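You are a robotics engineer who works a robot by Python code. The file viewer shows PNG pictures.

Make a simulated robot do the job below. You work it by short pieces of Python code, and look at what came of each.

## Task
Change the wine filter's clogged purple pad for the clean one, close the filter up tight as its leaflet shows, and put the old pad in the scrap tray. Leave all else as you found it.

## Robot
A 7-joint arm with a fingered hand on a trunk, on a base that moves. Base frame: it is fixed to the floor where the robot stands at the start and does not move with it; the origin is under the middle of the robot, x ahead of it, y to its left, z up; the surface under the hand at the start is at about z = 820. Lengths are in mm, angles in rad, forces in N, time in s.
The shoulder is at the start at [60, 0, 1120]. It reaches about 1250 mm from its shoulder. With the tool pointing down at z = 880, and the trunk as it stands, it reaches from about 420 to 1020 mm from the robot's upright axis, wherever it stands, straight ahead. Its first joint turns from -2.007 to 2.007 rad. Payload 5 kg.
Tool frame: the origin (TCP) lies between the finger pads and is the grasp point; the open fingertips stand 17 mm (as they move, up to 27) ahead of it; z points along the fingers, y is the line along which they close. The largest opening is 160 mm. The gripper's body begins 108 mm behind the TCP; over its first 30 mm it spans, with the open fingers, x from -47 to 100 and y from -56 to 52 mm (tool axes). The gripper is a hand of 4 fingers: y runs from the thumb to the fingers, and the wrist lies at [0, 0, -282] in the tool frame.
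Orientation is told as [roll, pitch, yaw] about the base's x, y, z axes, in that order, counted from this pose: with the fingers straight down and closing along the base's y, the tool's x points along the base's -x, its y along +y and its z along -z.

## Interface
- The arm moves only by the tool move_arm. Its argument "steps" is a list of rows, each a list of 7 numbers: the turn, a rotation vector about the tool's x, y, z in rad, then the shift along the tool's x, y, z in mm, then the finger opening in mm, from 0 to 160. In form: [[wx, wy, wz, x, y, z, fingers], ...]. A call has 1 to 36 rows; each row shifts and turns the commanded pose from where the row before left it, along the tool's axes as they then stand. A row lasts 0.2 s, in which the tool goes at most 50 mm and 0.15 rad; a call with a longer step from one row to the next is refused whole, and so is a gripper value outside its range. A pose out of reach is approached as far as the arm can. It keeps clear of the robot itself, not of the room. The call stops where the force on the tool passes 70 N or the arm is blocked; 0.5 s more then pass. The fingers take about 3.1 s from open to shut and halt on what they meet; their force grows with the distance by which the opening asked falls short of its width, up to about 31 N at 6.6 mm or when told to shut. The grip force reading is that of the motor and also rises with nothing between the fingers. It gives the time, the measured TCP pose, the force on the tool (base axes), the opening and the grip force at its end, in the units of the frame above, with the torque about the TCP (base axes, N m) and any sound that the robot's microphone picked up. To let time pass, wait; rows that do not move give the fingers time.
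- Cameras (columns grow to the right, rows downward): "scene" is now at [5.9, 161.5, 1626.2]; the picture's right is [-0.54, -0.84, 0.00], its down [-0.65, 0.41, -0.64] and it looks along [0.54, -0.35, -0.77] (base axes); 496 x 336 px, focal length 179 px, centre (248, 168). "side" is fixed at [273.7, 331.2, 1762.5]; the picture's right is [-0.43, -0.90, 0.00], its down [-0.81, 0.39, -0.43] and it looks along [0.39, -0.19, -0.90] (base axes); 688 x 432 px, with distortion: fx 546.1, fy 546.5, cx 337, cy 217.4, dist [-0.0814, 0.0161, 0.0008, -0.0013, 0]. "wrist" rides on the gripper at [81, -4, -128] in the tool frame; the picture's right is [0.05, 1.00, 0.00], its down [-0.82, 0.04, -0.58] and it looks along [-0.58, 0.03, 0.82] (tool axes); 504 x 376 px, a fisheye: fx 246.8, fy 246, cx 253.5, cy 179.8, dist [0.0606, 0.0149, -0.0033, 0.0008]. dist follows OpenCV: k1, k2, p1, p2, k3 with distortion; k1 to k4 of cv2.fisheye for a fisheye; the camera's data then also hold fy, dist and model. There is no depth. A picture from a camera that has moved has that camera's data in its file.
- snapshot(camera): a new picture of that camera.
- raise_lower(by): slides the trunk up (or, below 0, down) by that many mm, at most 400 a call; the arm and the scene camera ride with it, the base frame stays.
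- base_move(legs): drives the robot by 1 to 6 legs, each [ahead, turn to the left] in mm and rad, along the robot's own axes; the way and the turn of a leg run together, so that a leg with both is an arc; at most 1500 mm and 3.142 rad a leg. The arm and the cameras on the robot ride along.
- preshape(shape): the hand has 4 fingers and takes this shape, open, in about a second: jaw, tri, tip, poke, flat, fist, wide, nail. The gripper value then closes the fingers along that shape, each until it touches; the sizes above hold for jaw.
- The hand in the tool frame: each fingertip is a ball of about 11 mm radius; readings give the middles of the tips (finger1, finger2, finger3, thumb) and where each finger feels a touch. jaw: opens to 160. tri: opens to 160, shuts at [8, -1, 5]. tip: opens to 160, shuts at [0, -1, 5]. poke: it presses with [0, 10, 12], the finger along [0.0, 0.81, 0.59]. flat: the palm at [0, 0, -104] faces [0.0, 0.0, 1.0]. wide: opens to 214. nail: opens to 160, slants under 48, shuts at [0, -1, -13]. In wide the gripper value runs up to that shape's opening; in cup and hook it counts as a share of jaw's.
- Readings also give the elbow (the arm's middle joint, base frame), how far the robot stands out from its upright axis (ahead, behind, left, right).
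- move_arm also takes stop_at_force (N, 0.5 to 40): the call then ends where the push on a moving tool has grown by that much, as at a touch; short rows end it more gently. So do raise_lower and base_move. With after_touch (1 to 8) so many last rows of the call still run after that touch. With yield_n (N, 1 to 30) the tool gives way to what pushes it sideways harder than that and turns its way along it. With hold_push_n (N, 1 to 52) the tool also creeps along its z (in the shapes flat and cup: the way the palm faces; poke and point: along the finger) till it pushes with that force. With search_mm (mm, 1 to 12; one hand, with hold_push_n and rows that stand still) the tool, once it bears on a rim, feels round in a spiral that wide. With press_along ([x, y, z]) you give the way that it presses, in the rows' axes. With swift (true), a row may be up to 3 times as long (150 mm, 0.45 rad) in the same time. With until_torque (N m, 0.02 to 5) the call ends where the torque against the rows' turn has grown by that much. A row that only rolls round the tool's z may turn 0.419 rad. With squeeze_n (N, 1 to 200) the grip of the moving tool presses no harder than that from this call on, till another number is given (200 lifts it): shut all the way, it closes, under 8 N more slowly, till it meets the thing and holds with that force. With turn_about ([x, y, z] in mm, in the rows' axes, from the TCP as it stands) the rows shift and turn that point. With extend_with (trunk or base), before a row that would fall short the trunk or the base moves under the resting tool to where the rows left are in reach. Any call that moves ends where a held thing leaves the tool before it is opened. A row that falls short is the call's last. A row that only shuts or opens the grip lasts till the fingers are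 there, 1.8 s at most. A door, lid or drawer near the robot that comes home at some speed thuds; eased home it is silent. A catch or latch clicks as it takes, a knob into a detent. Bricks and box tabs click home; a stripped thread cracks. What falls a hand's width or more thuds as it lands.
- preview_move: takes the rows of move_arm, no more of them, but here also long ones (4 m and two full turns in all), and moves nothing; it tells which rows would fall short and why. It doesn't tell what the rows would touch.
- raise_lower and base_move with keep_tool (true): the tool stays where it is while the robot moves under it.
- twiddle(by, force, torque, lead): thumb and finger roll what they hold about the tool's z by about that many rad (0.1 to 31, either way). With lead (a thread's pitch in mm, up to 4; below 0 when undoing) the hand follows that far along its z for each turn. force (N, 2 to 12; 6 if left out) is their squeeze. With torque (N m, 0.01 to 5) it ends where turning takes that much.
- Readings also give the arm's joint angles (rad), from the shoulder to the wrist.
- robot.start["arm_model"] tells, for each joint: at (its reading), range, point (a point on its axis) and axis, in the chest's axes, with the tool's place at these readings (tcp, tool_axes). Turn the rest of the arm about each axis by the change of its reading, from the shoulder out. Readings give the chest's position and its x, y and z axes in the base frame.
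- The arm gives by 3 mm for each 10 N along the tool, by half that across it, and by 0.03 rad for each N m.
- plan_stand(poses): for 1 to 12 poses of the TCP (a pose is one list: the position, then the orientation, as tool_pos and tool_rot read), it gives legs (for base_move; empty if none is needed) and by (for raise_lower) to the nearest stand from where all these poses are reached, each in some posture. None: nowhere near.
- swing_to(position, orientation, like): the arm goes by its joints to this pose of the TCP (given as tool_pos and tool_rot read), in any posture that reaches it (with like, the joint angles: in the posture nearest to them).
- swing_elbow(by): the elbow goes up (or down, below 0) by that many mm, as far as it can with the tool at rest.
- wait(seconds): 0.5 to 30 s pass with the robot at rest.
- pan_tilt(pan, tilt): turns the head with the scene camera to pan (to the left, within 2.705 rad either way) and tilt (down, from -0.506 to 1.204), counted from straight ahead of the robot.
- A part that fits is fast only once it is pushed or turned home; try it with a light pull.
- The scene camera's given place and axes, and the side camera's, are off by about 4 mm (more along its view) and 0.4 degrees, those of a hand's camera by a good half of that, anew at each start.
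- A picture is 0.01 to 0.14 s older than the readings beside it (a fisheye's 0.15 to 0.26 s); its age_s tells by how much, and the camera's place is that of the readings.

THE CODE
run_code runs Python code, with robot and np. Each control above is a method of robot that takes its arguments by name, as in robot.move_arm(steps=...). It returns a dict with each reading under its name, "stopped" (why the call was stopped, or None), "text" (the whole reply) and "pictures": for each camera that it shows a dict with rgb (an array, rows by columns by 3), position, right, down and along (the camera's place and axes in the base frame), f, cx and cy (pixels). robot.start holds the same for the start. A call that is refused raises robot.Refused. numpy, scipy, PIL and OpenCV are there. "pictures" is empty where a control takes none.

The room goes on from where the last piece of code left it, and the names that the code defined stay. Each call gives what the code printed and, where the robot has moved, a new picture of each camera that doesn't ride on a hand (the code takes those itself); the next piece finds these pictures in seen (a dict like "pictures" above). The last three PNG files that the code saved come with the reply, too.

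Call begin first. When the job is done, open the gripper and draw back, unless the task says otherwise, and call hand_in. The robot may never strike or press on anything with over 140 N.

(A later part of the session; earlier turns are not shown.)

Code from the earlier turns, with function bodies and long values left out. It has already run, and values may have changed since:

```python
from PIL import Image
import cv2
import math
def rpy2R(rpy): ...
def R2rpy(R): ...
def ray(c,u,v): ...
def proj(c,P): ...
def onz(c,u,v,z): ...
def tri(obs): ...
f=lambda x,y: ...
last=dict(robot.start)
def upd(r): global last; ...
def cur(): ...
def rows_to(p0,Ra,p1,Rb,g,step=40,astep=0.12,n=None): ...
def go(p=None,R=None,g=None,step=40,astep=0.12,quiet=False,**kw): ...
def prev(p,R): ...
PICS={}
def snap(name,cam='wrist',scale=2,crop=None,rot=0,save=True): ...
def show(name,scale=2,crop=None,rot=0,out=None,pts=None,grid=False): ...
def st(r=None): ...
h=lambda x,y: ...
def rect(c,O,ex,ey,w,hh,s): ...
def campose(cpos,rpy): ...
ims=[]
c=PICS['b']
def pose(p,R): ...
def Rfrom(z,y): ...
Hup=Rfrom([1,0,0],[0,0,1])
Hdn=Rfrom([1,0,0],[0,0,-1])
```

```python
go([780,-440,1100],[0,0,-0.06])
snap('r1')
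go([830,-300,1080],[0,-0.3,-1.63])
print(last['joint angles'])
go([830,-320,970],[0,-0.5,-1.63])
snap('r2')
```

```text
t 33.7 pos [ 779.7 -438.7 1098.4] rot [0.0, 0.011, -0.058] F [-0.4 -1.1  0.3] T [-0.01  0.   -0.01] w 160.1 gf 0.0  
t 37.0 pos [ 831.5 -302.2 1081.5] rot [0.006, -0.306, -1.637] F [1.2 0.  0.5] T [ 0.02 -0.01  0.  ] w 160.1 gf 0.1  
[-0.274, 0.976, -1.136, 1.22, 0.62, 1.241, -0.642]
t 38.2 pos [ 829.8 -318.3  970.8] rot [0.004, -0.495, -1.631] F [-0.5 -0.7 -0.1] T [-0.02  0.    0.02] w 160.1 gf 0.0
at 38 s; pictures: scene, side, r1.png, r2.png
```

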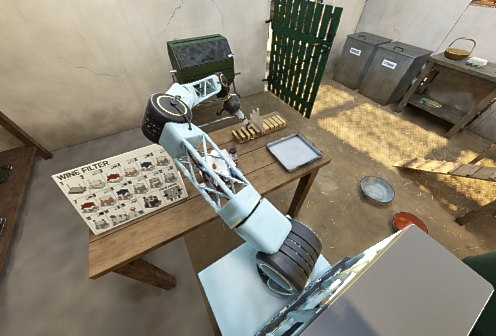

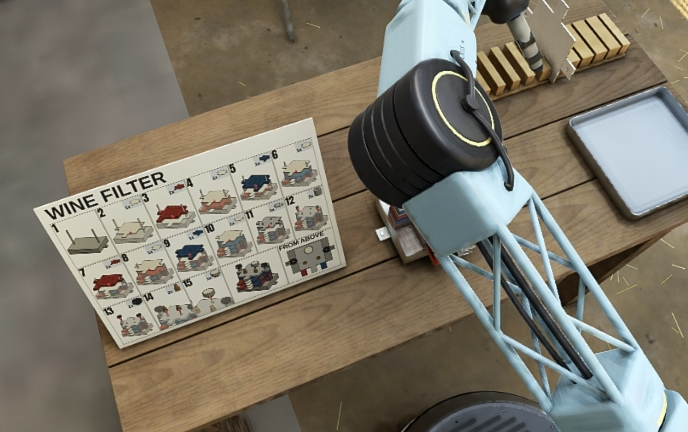

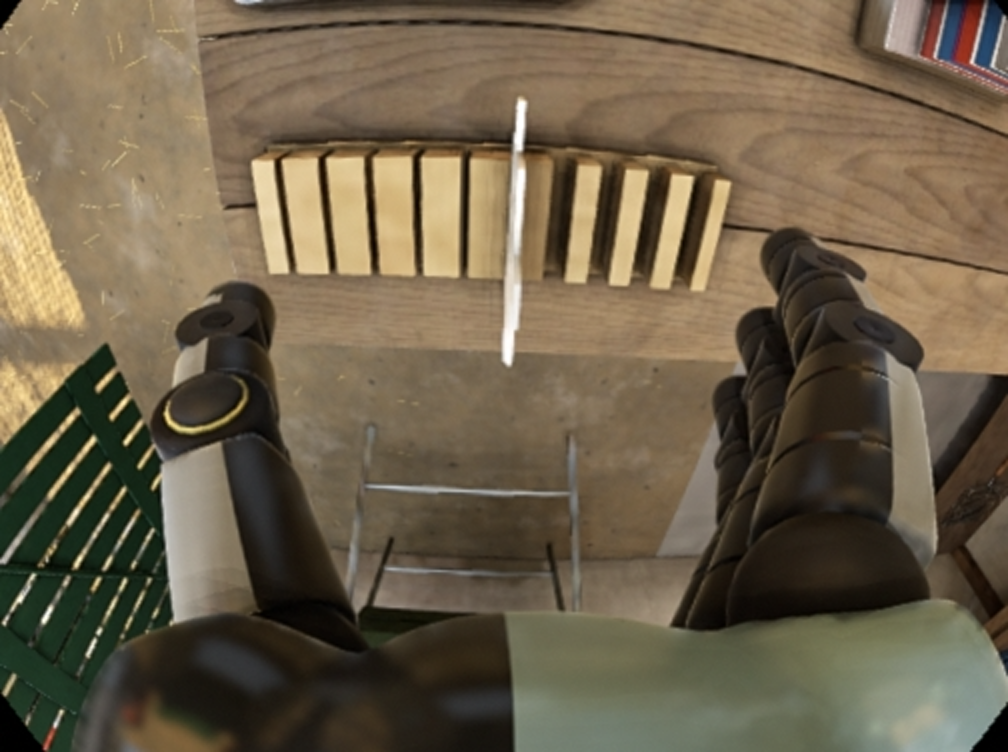

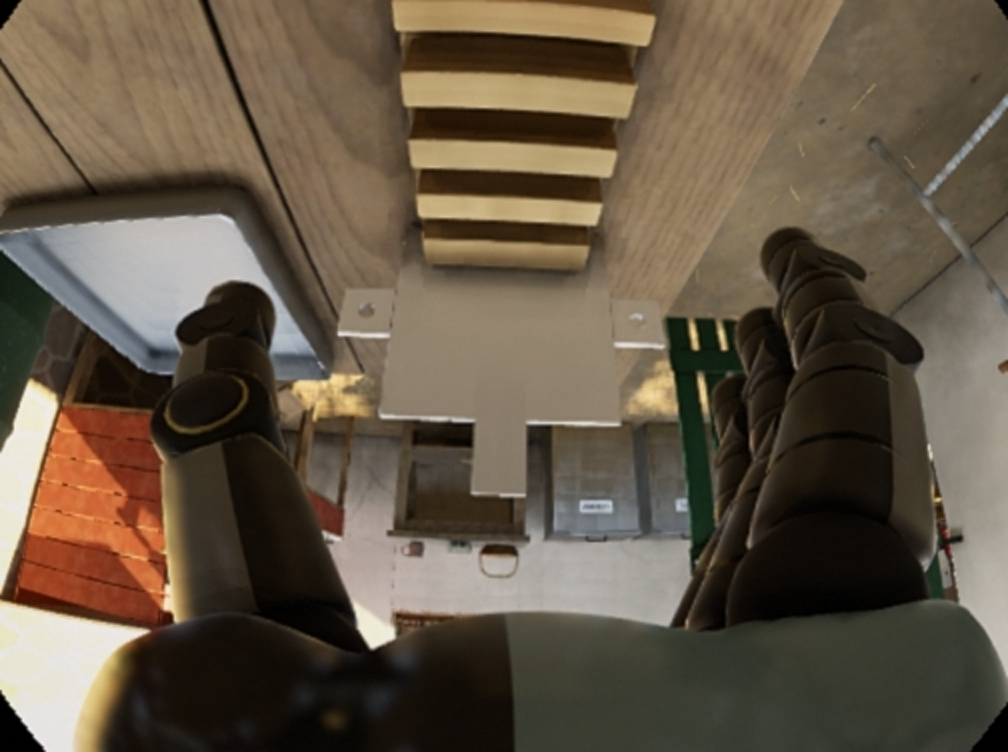

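```python
go([800,-380,1040],[0,-0.1,-1.63])
snap('r3')
show('r2',4,(150,115,350,260),out='r2z')
show('r3',4,(150,40,400,260),out='r3z')
```

```text
t 39.6 pos [ 799.8 -380.5 1039.8] rot [-0.004, -0.101, -1.628] F [ 0.1 -0.2  0.5] T [ 0.03 -0.05 -0.02] w 160.1 gf 0.1
at 40 s; pictures: scene, side, r3.png, r2z.png, r3z.png
```

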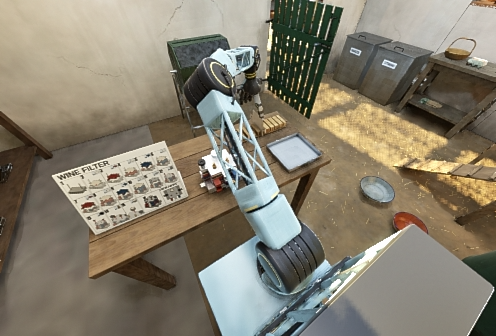

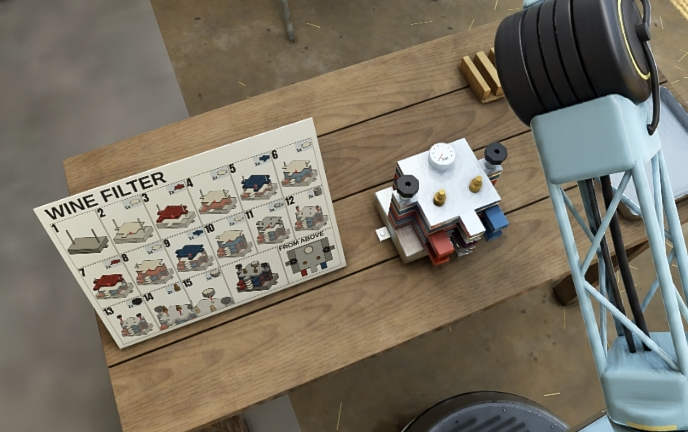

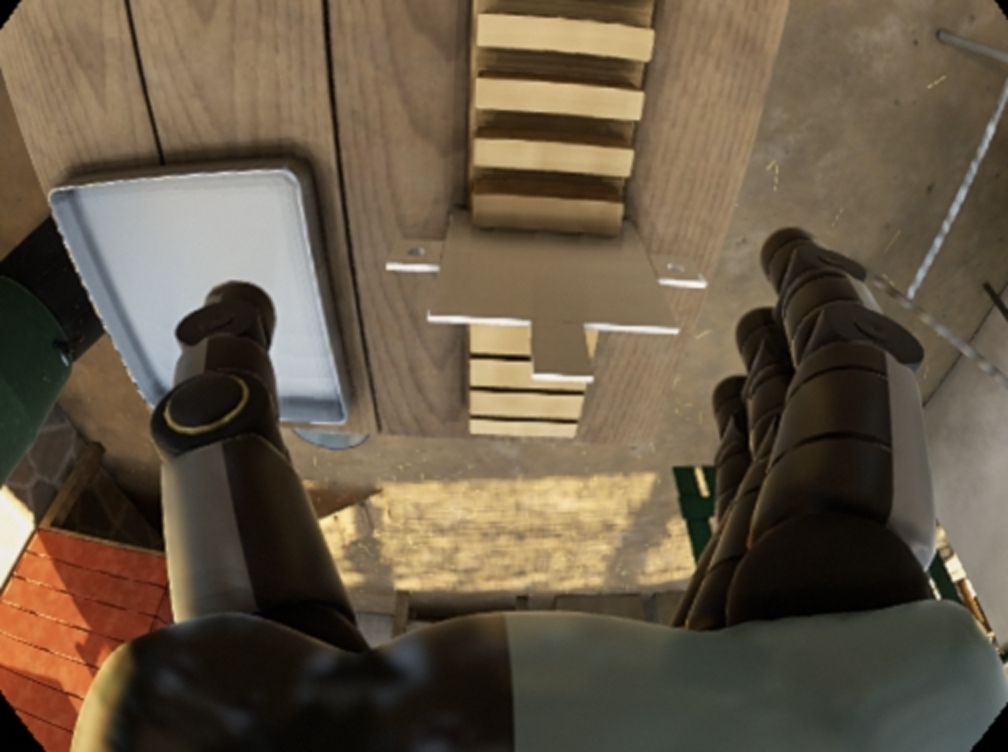

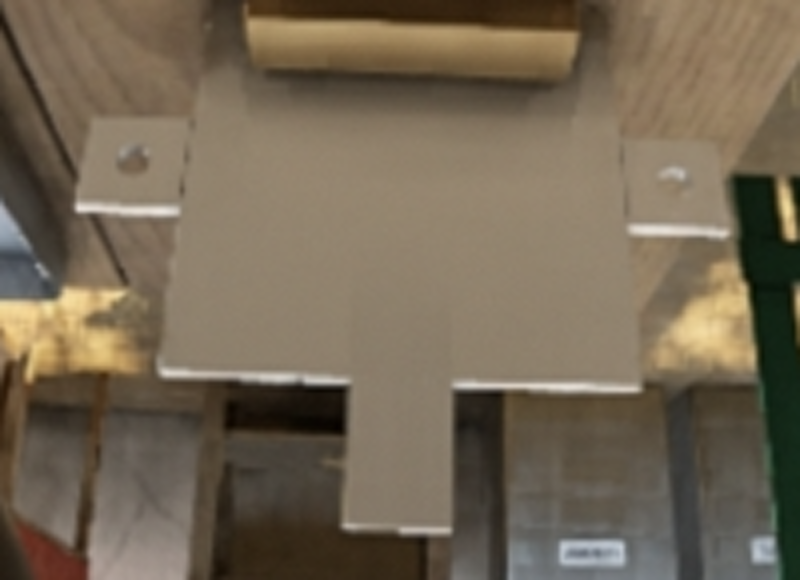

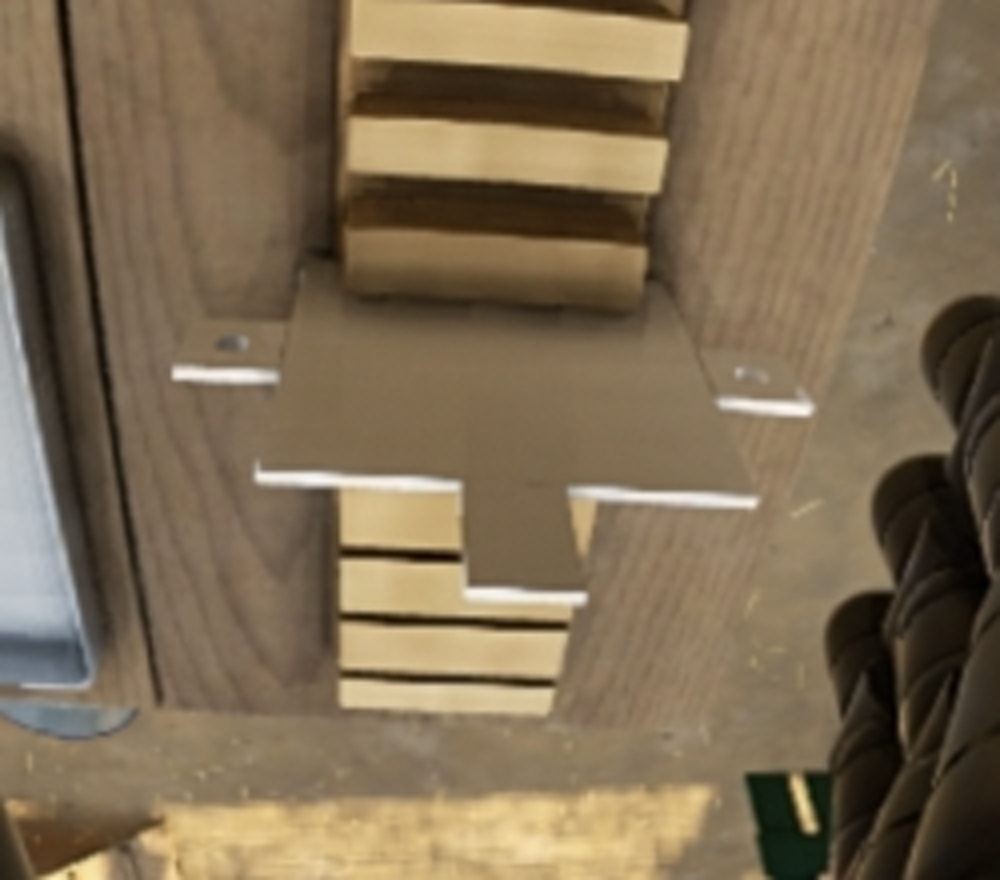

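```python
def Z(name,x,y,scale=2,crop=(0,0)): return (PICS[name],crop[0]+(x+.5)/scale-.5,crop[1]+(y+.5)/scale-.5)
PP={}
for n,u2,u3 in [('tabA',(343,524),(466,590)),('tabB',(452,528),(586,594)),('cA',(160,368),(256,472)),('cB',(640,384),(756,496)),('hA',(133,158),(232,342)),('hB',(674,179),(751,375)),('eA',(77,204),(173,366)),('eB',(728,230),(813,405)),('rA',(349,378),(460,481)),('rB',(454,381),(570,487))]:
    PP[n],e=tri([Z('r2',*u2,4,(150,115)),Z('r3',*u3,4,(150,40))]);print(n,PP[n],e)
for a,b in [('tabA','tabB'),('cA','cB'),('hA','hB'),('eA','eB')]: print(a,np.linalg.norm(PP[a]-PP[b]))
go([780,-300,1120],[0,0,-0.8],quiet=True)
go([640,-45,1120],[0,0,-0.05])
r=upd(robot.base_move(legs=[[-220,0]]));print(r['text'])
```

```text
tabA [ 810.17 -439.82  994.34] [0.18, 0.18]
tabB [ 838.09 -441.04  994.48] [0.06, 0.06]
cA [ 757.47 -435.78  953.95] [0.32, 0.32]
cB [ 890.14 -443.43  953.41] [0.07, 0.07]
hA [ 740.53 -433.07  887.72] [0.12, 0.12]
hB [ 906.9  -445.07  885.58] [0.22, 0.22]
eA [ 725.7  -431.72  904.64] [0.47, 0.47]
eB [ 922.35 -444.74  903.58] [0.56, 0.56]
rA [ 809.88 -438.42  954.45] [0.03, 0.03]
rB [ 838.49 -440.46  954.09] [0.18, 0.18]
tabA 27.950774739041936
cA 132.8988946877382
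hA 166.81477197942806
eA 197.0815672358842
t 43.6 pos [ 640.1  -46.1 1119.7] rot [0.004, -0.005, -0.05] F [-1.1  0.4  0.7] T [-0.03 -0.03  0.02] w 160.1 gf 0.1  
time_s: 45.5
tool_pos: [418.6, -45.3, 1120.4]
tool_rot: [0.005, -0.005, -0.05]
contact_force: [0.4, 0.4, -0.3]
wrist_torque: [0.04, 0.01, 0.0]
gripper_width: 160.1
grasp_force: 0.1
shape: jaw
fingertips: [[29.6, 89.9, 6.1], [0.3, 90.3, 5.9], [-30.3, 90.4, 5.6], [0.1, -92.2, 3.8]]
joint angles: [-0.585, 0.321, -0.806, 1.857, 0.267, 1.072, -1.845]
elbow: [11.9, 75.8, 1585.6]
trunk travel left (down, up): [-475.0, 515.0]
robot x, y, heading: [-221.0, -1.5, 0.0]
stands out: [699.0, 310.0, 350.0, 350.0]
chest position: [-221.2, 0.7, 1120.7]
chest axes: [[1.0, 0.0013, 0.0003], [-0.0013, 1.0, -0.0001], [-0.0003, 0.0001, 1.0]]
head pan, tilt: [-0.567, 0.869]
at 46 s; pictures: scene, side
```

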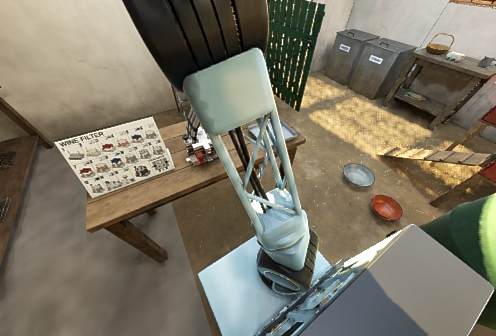

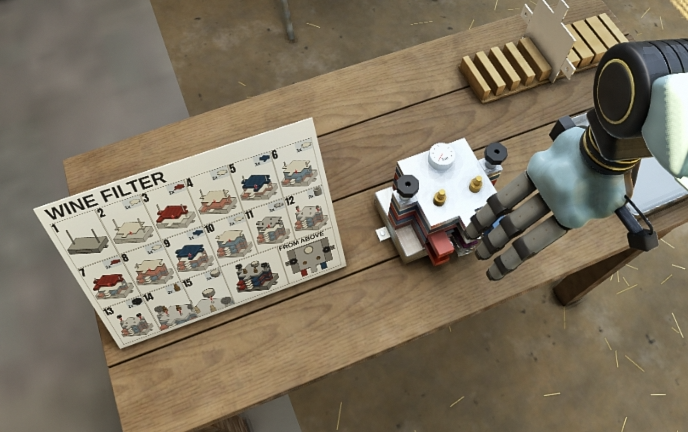

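```python
go([430,-30,1000],[0,-0.7,-0.055])
prev([470,-33,895],[0,-0.7,-0.055])
go([470,-33,895],[0,-0.7,-0.055],step=25)
print(last['joint angles'],last['elbow'])
snap('f1')
show('f1',5,(130,70,380,290),out='f1z',rot=2)
```

```text
t 49.5 pos [ 430.6  -30.1 1000. ] rot [0.0, -0.696, -0.057] F [-0.1  0.3 -0.3] T [-0.01 -0.01 -0.01] w 160.1 gf 0.1  
every row is in reach
fingertips at the last pose, as now bent (base frame): [[456.0, 58.0, 871.0], [479.0, 57.0, 890.0], [502.0, 56.0, 910.0], [468.0, -125.0, 892.0]]
t 51.0 pos [470.7 -33.7 895.4] rot [0.004, -0.706, -0.062] F [-0.3  0.4  0.2] T [-0.01  0.03  0.  ] w 160.1 gf 0.1  
[0.049, 0.497, -0.005, 2.353, -0.002, -0.414, -1.562] [115.3, -10.2, 1540.0]
at 51 s; pictures: scene, side, f1.png, f1z.png
```

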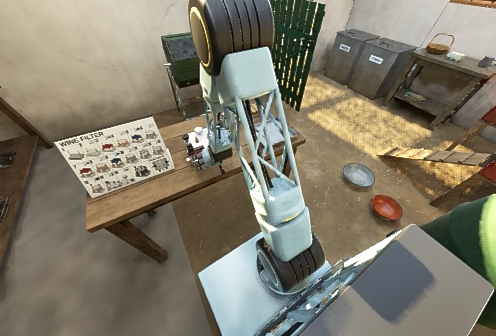

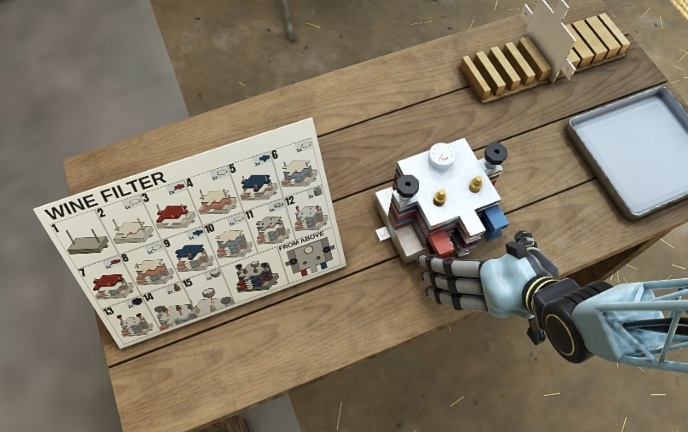

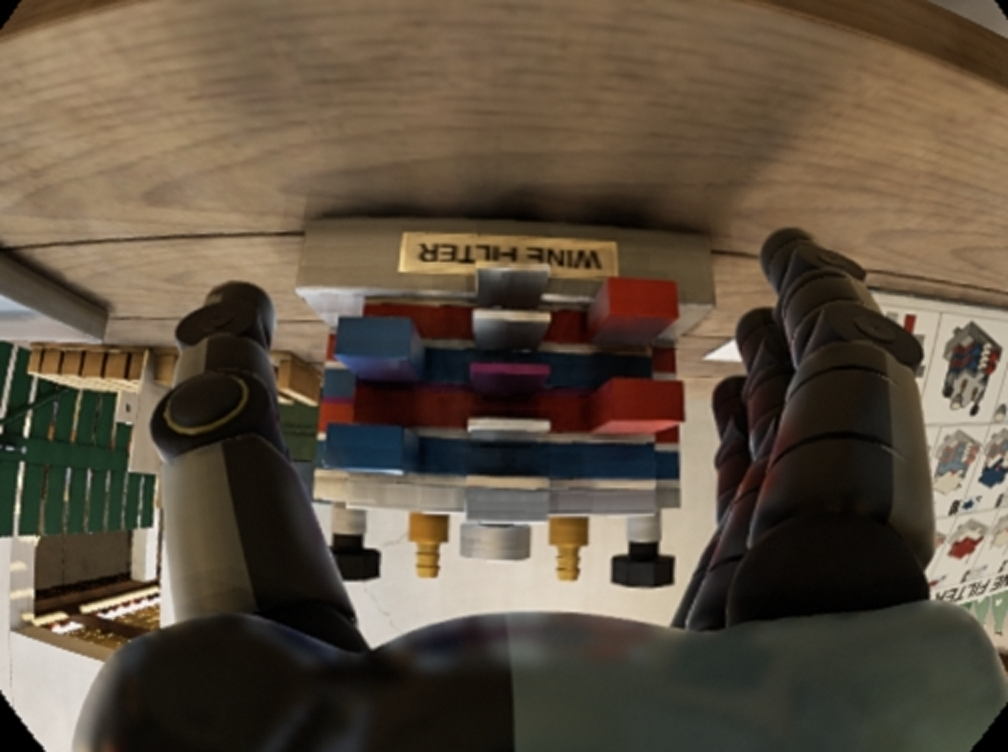

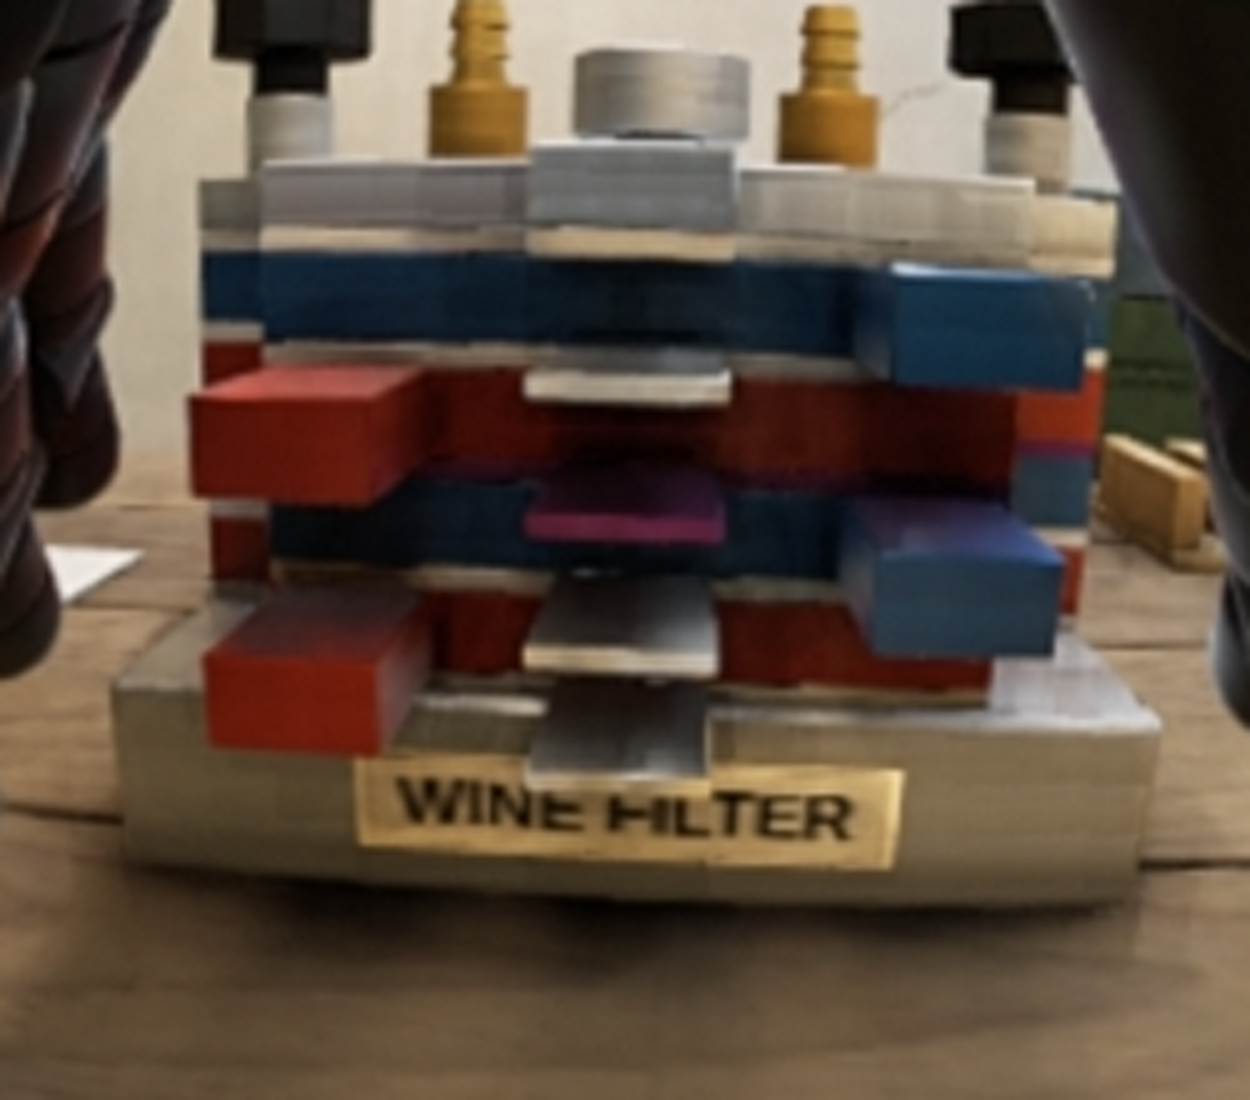

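```python
go([440,-33,960],[0,-0.45,-0.055],quiet=True);snap('f2',save=False)
go([480,-33,1050],[0,0,-0.055],quiet=True);snap('c0',save=False)
views=[('c1',[560,-40,1050],[0,0,-0.055]),('c2',[560,-40,1050],[0,0,0.75]),('c3',[570,-60,1050],[0,0,1.5]),('c4',[560,-40,1060],[0,0,-0.8]),('c5',[570,-20,1050],[0,0,-1.6]),('c6',[570,-40,1050],[0,0,-2.4]),('c7',[560,-40,1050],[0,0,-3.1])]
for n,P,o in views:
    if n=='c4': go([560,-40,1060],[0,0,0.3],quiet=True)
    r=go(P,o);print(r['joint angles'])
    robot.wait(seconds=0.5)
    snap(n,save=False)
im=np.vstack([np.hstack([PICS[k]['rgb'] for k in ks]) for ks in (['f2','c0','c1'],['c2','c3','c4'],['c5','c6','c7'])])
Image.fromarray(im).save('m.png')
```

```text
t 54.5 pos [ 561.9  -40.3 1048.2] rot [0.006, 0.008, -0.059] F [ 0.2 -0.7  0.2] T [-0.01 -0.01  0.03] w 160.1 gf 0.1  
[0.07, 0.562, 0.016, 1.524, -0.003, 1.063, -1.566]
t 57.5 pos [ 557.1  -39.7 1050.9] rot [-0.002, 0.001, 0.754] F [ 0.7  0.4 -0.7] T [-0.02  0.   -0.01] w 160.1 gf 0.1  
[0.197, 0.557, 0.204, 1.541, -0.124, 1.054, -2.285]
t 59.8 pos [ 570.3  -60.4 1051.1] rot [0.002, 0.005, 1.498] F [-0.4 -0.2 -0.1] T [ 0.03 -0.03  0.01] w 160.1 gf 0.0  
[0.335, 0.606, 0.379, 1.494, -0.243, 1.091, -2.974]
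t 65.1 pos [ 558.9  -41.6 1061. ] rot [-0.004, 0.001, -0.798] F [-0.9 -0.4 -0.3] T [-0.04 -0.03 -0.01] w 160.1 gf 0.0  
[-0.023, 0.55, -0.115, 1.518, 0.066, 1.079, -0.878]
t 67.3 pos [ 571.   -19.7 1047.9] rot [0.0, 0.0, -1.602] F [ 0.4 -1.3 -0.1] T [-0.02  0.01 -0.01] w 160.1 gf 0.0  
[-0.159, 0.59, -0.276, 1.497, 0.173, 1.077, -0.12]
t 69.6 pos [ 571.   -39.4 1050.6] rot [-0.001, 0.004, -2.403] F [-0.6 -0.3  0. ] T [-0.02  0.    0.01] w 160.1 gf 0.1  
[-0.257, 0.616, -0.468, 1.499, 0.3, 1.098, 0.557]
t 71.7 pos [ 559.9  -39.9 1050.2] rot [-0.001, -0.006, -3.1] F [ 0.2 -0.3 -0.1] T [0.03 0.   0.03] w 160.1 gf 0.0  
[-0.36, 0.632, -0.621, 1.531, 0.393, 1.11, 1.182]
at 72 s; pictures: scene, side, m.png
```

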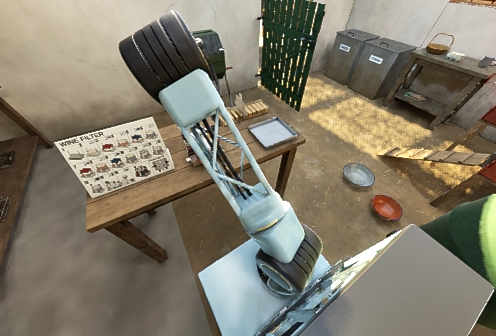

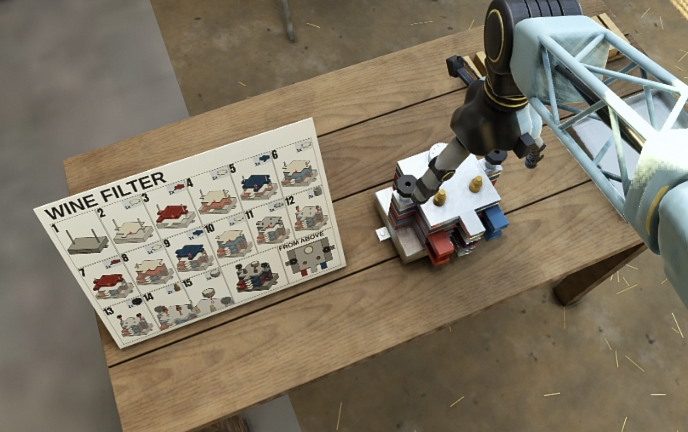

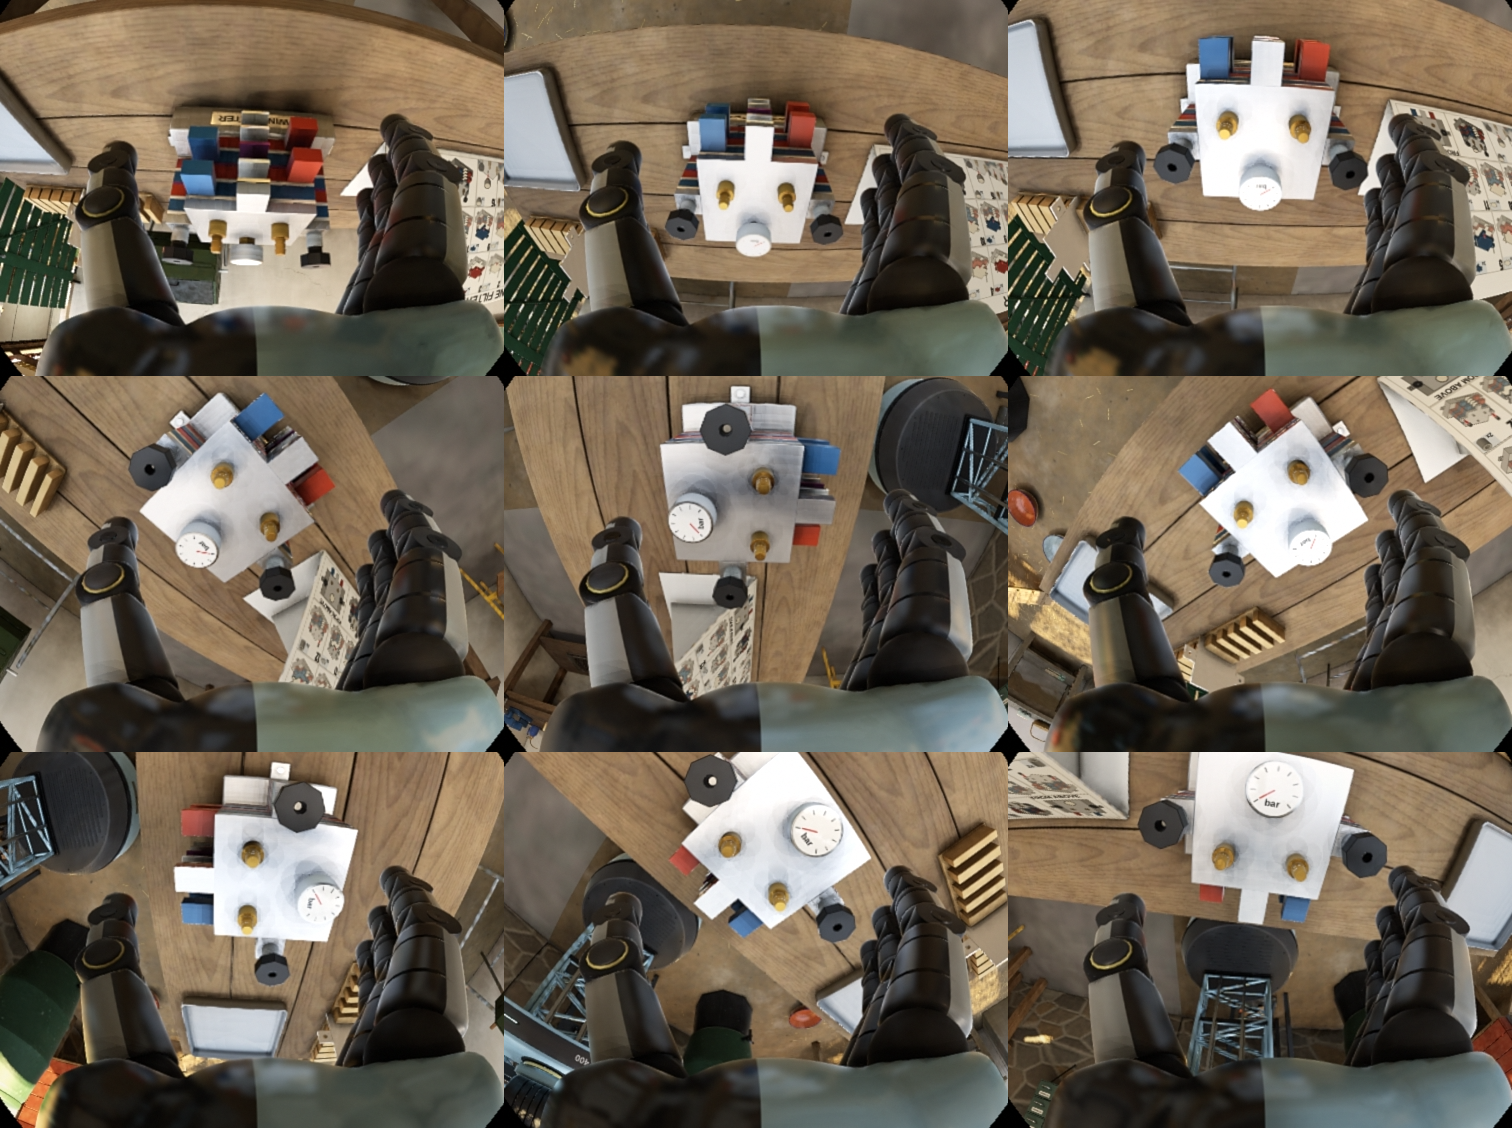

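```python
def top(c,cen,z,half,s,yaw=0.):
    # picture as seen by the robot: up = +x, right = -y
    ax=np.array([math.cos(yaw),math.sin(yaw),0]);ay=np.array([-math.sin(yaw),math.cos(yaw),0])
    O=np.array([cen[0],cen[1],z])+ax*half+ay*half
    return rect(c,O,-ay,-ax,2*half,2*half,s)
ims=[]
for k in ['a1','c0','c1','c2','c3','c4','c5','c6','c7']:
    im=top(PICS[k],(599,-39.5),950,115,2,-0.06).copy()
    cv2.rectangle(im,(230-132,230-132),(230+132,230+132),(0,255,0),1)
    ims.append(im)
Image.fromarray(np.vstack([np.hstack(ims[i:i+3]) for i in (0,3,6)])).save('m.png')
for k in ['a1','c0','c1','c2','c3','c4','c5','c6','c7']:
    c=PICS[k];P,R=c['tool'];print(k,R.T@(c['position']-P),R.T@c['along']*100,R.T@c['right']*100)
```

```text
a1 [  81.12   -3.63 -128.56] [-57.72   2.86  81.61] [ 4.94 99.89 -0.01]
c0 [  80.26   -3.53 -126.07] [-57.64   2.87  81.67] [ 5.02 99.88  0.03]
c1 [  82.08   -4.12 -128.57] [-58.09   3.    81.35] [ 5.36 99.86  0.13]
c2 [  80.4    -3.34 -127.21] [-57.68   2.89  81.64] [ 5.07 99.87  0.05]
c3 [  80.29   -3.25 -127.21] [-57.75   2.76  81.6 ] [ 4.91 99.88  0.08]
c4 [  79.23   -3.13 -127.11] [-57.4    3.1   81.83] [ 5.08 99.87 -0.22]
c5 [  81.21   -4.24 -127.2 ] [-57.74   3.01  81.58] [ 5.25 99.85  0.03]
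c6 [  81.44   -5.69 -125.87] [-57.81   3.26  81.54] [ 5.56 99.84 -0.06]
c7 [  81.06   -3.73 -127.58] [-57.47   3.31  81.76] [ 5.51 99.85 -0.17]
at 72 s; pictures: m.png
```

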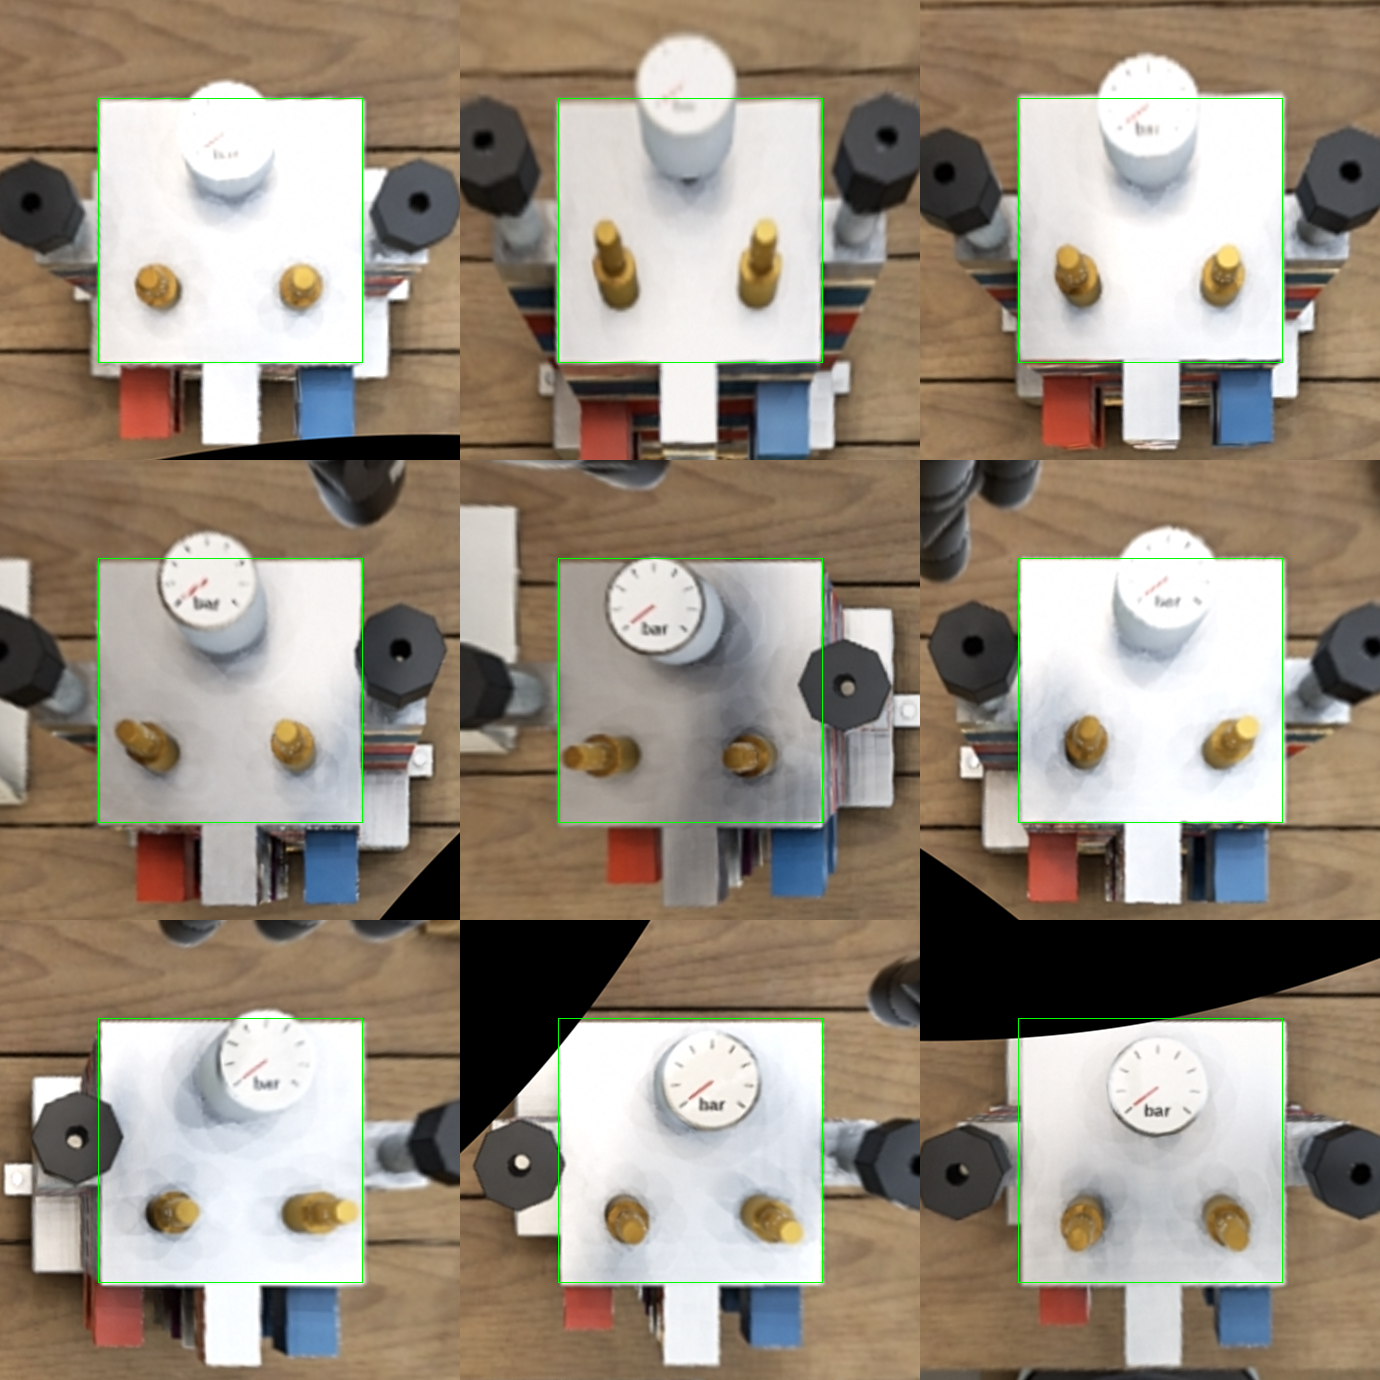

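```python
FY=-0.06;FC=np.array([598.8,-39.6,0]);AX=np.array([math.cos(FY),math.sin(FY),0]);AY=np.array([-math.sin(FY),math.cos(FY),0]);AZ=np.array([0,0,1.])
def F(x,y,z): return FC+AX*x+AY*y+AZ*z
def toF(P): d=np.array(P)-FC;return np.array([d@AX,d@AY,d[2]])
def front(c,xf,y0,y1,z0,z1,s=6,tick=10):
    im=rect(c,F(xf,y0,z1),-AY,-AZ,y0-y1,z1-z0,s).copy()
    for z in range(int(math.ceil(z0/tick)*tick),int(z1)+1,tick):
        v=int((z1-z)*s);cv2.line(im,(0,v),(14,v),(0,255,0),1);cv2.putText(im,str(z),(16,v+4),0,0.4,(0,255,0),1)
    for y in range(int(math.ceil(y1/tick)*tick),int(y0)+1,tick):
        u=int((y0-y)*s);cv2.line(im,(u,0),(u,10),(0,255,0),1);cv2.putText(im,str(y),(u-10,22),0,0.4,(0,255,0),1)
    return im
Image.fromarray(front(PICS['f1'],-106,80,-80,840,970,7)).save('t1.png')
Image.fromarray(front(PICS['f1'],0,110,-110,930,1010,6)).save('t2.png')
ims=[top(PICS[k],F(0,sy*83,0),990,30,7,FY) for k,sy in [('c5',1),('c6',1),('c1',1),('c3',-1),('c2',-1),('c1',-1)]]
for im in ims: cv2.drawMarker(im,(210,210),(0,255,0),cv2.MARKER_CROSS,400,1)
Image.fromarray(np.vstack([np.hstack(ims[:3]),np.hstack(ims[3:])])).save('t3.png')
```

```text
at 72 s; pictures: t1.png, t2.png, t3.png
```

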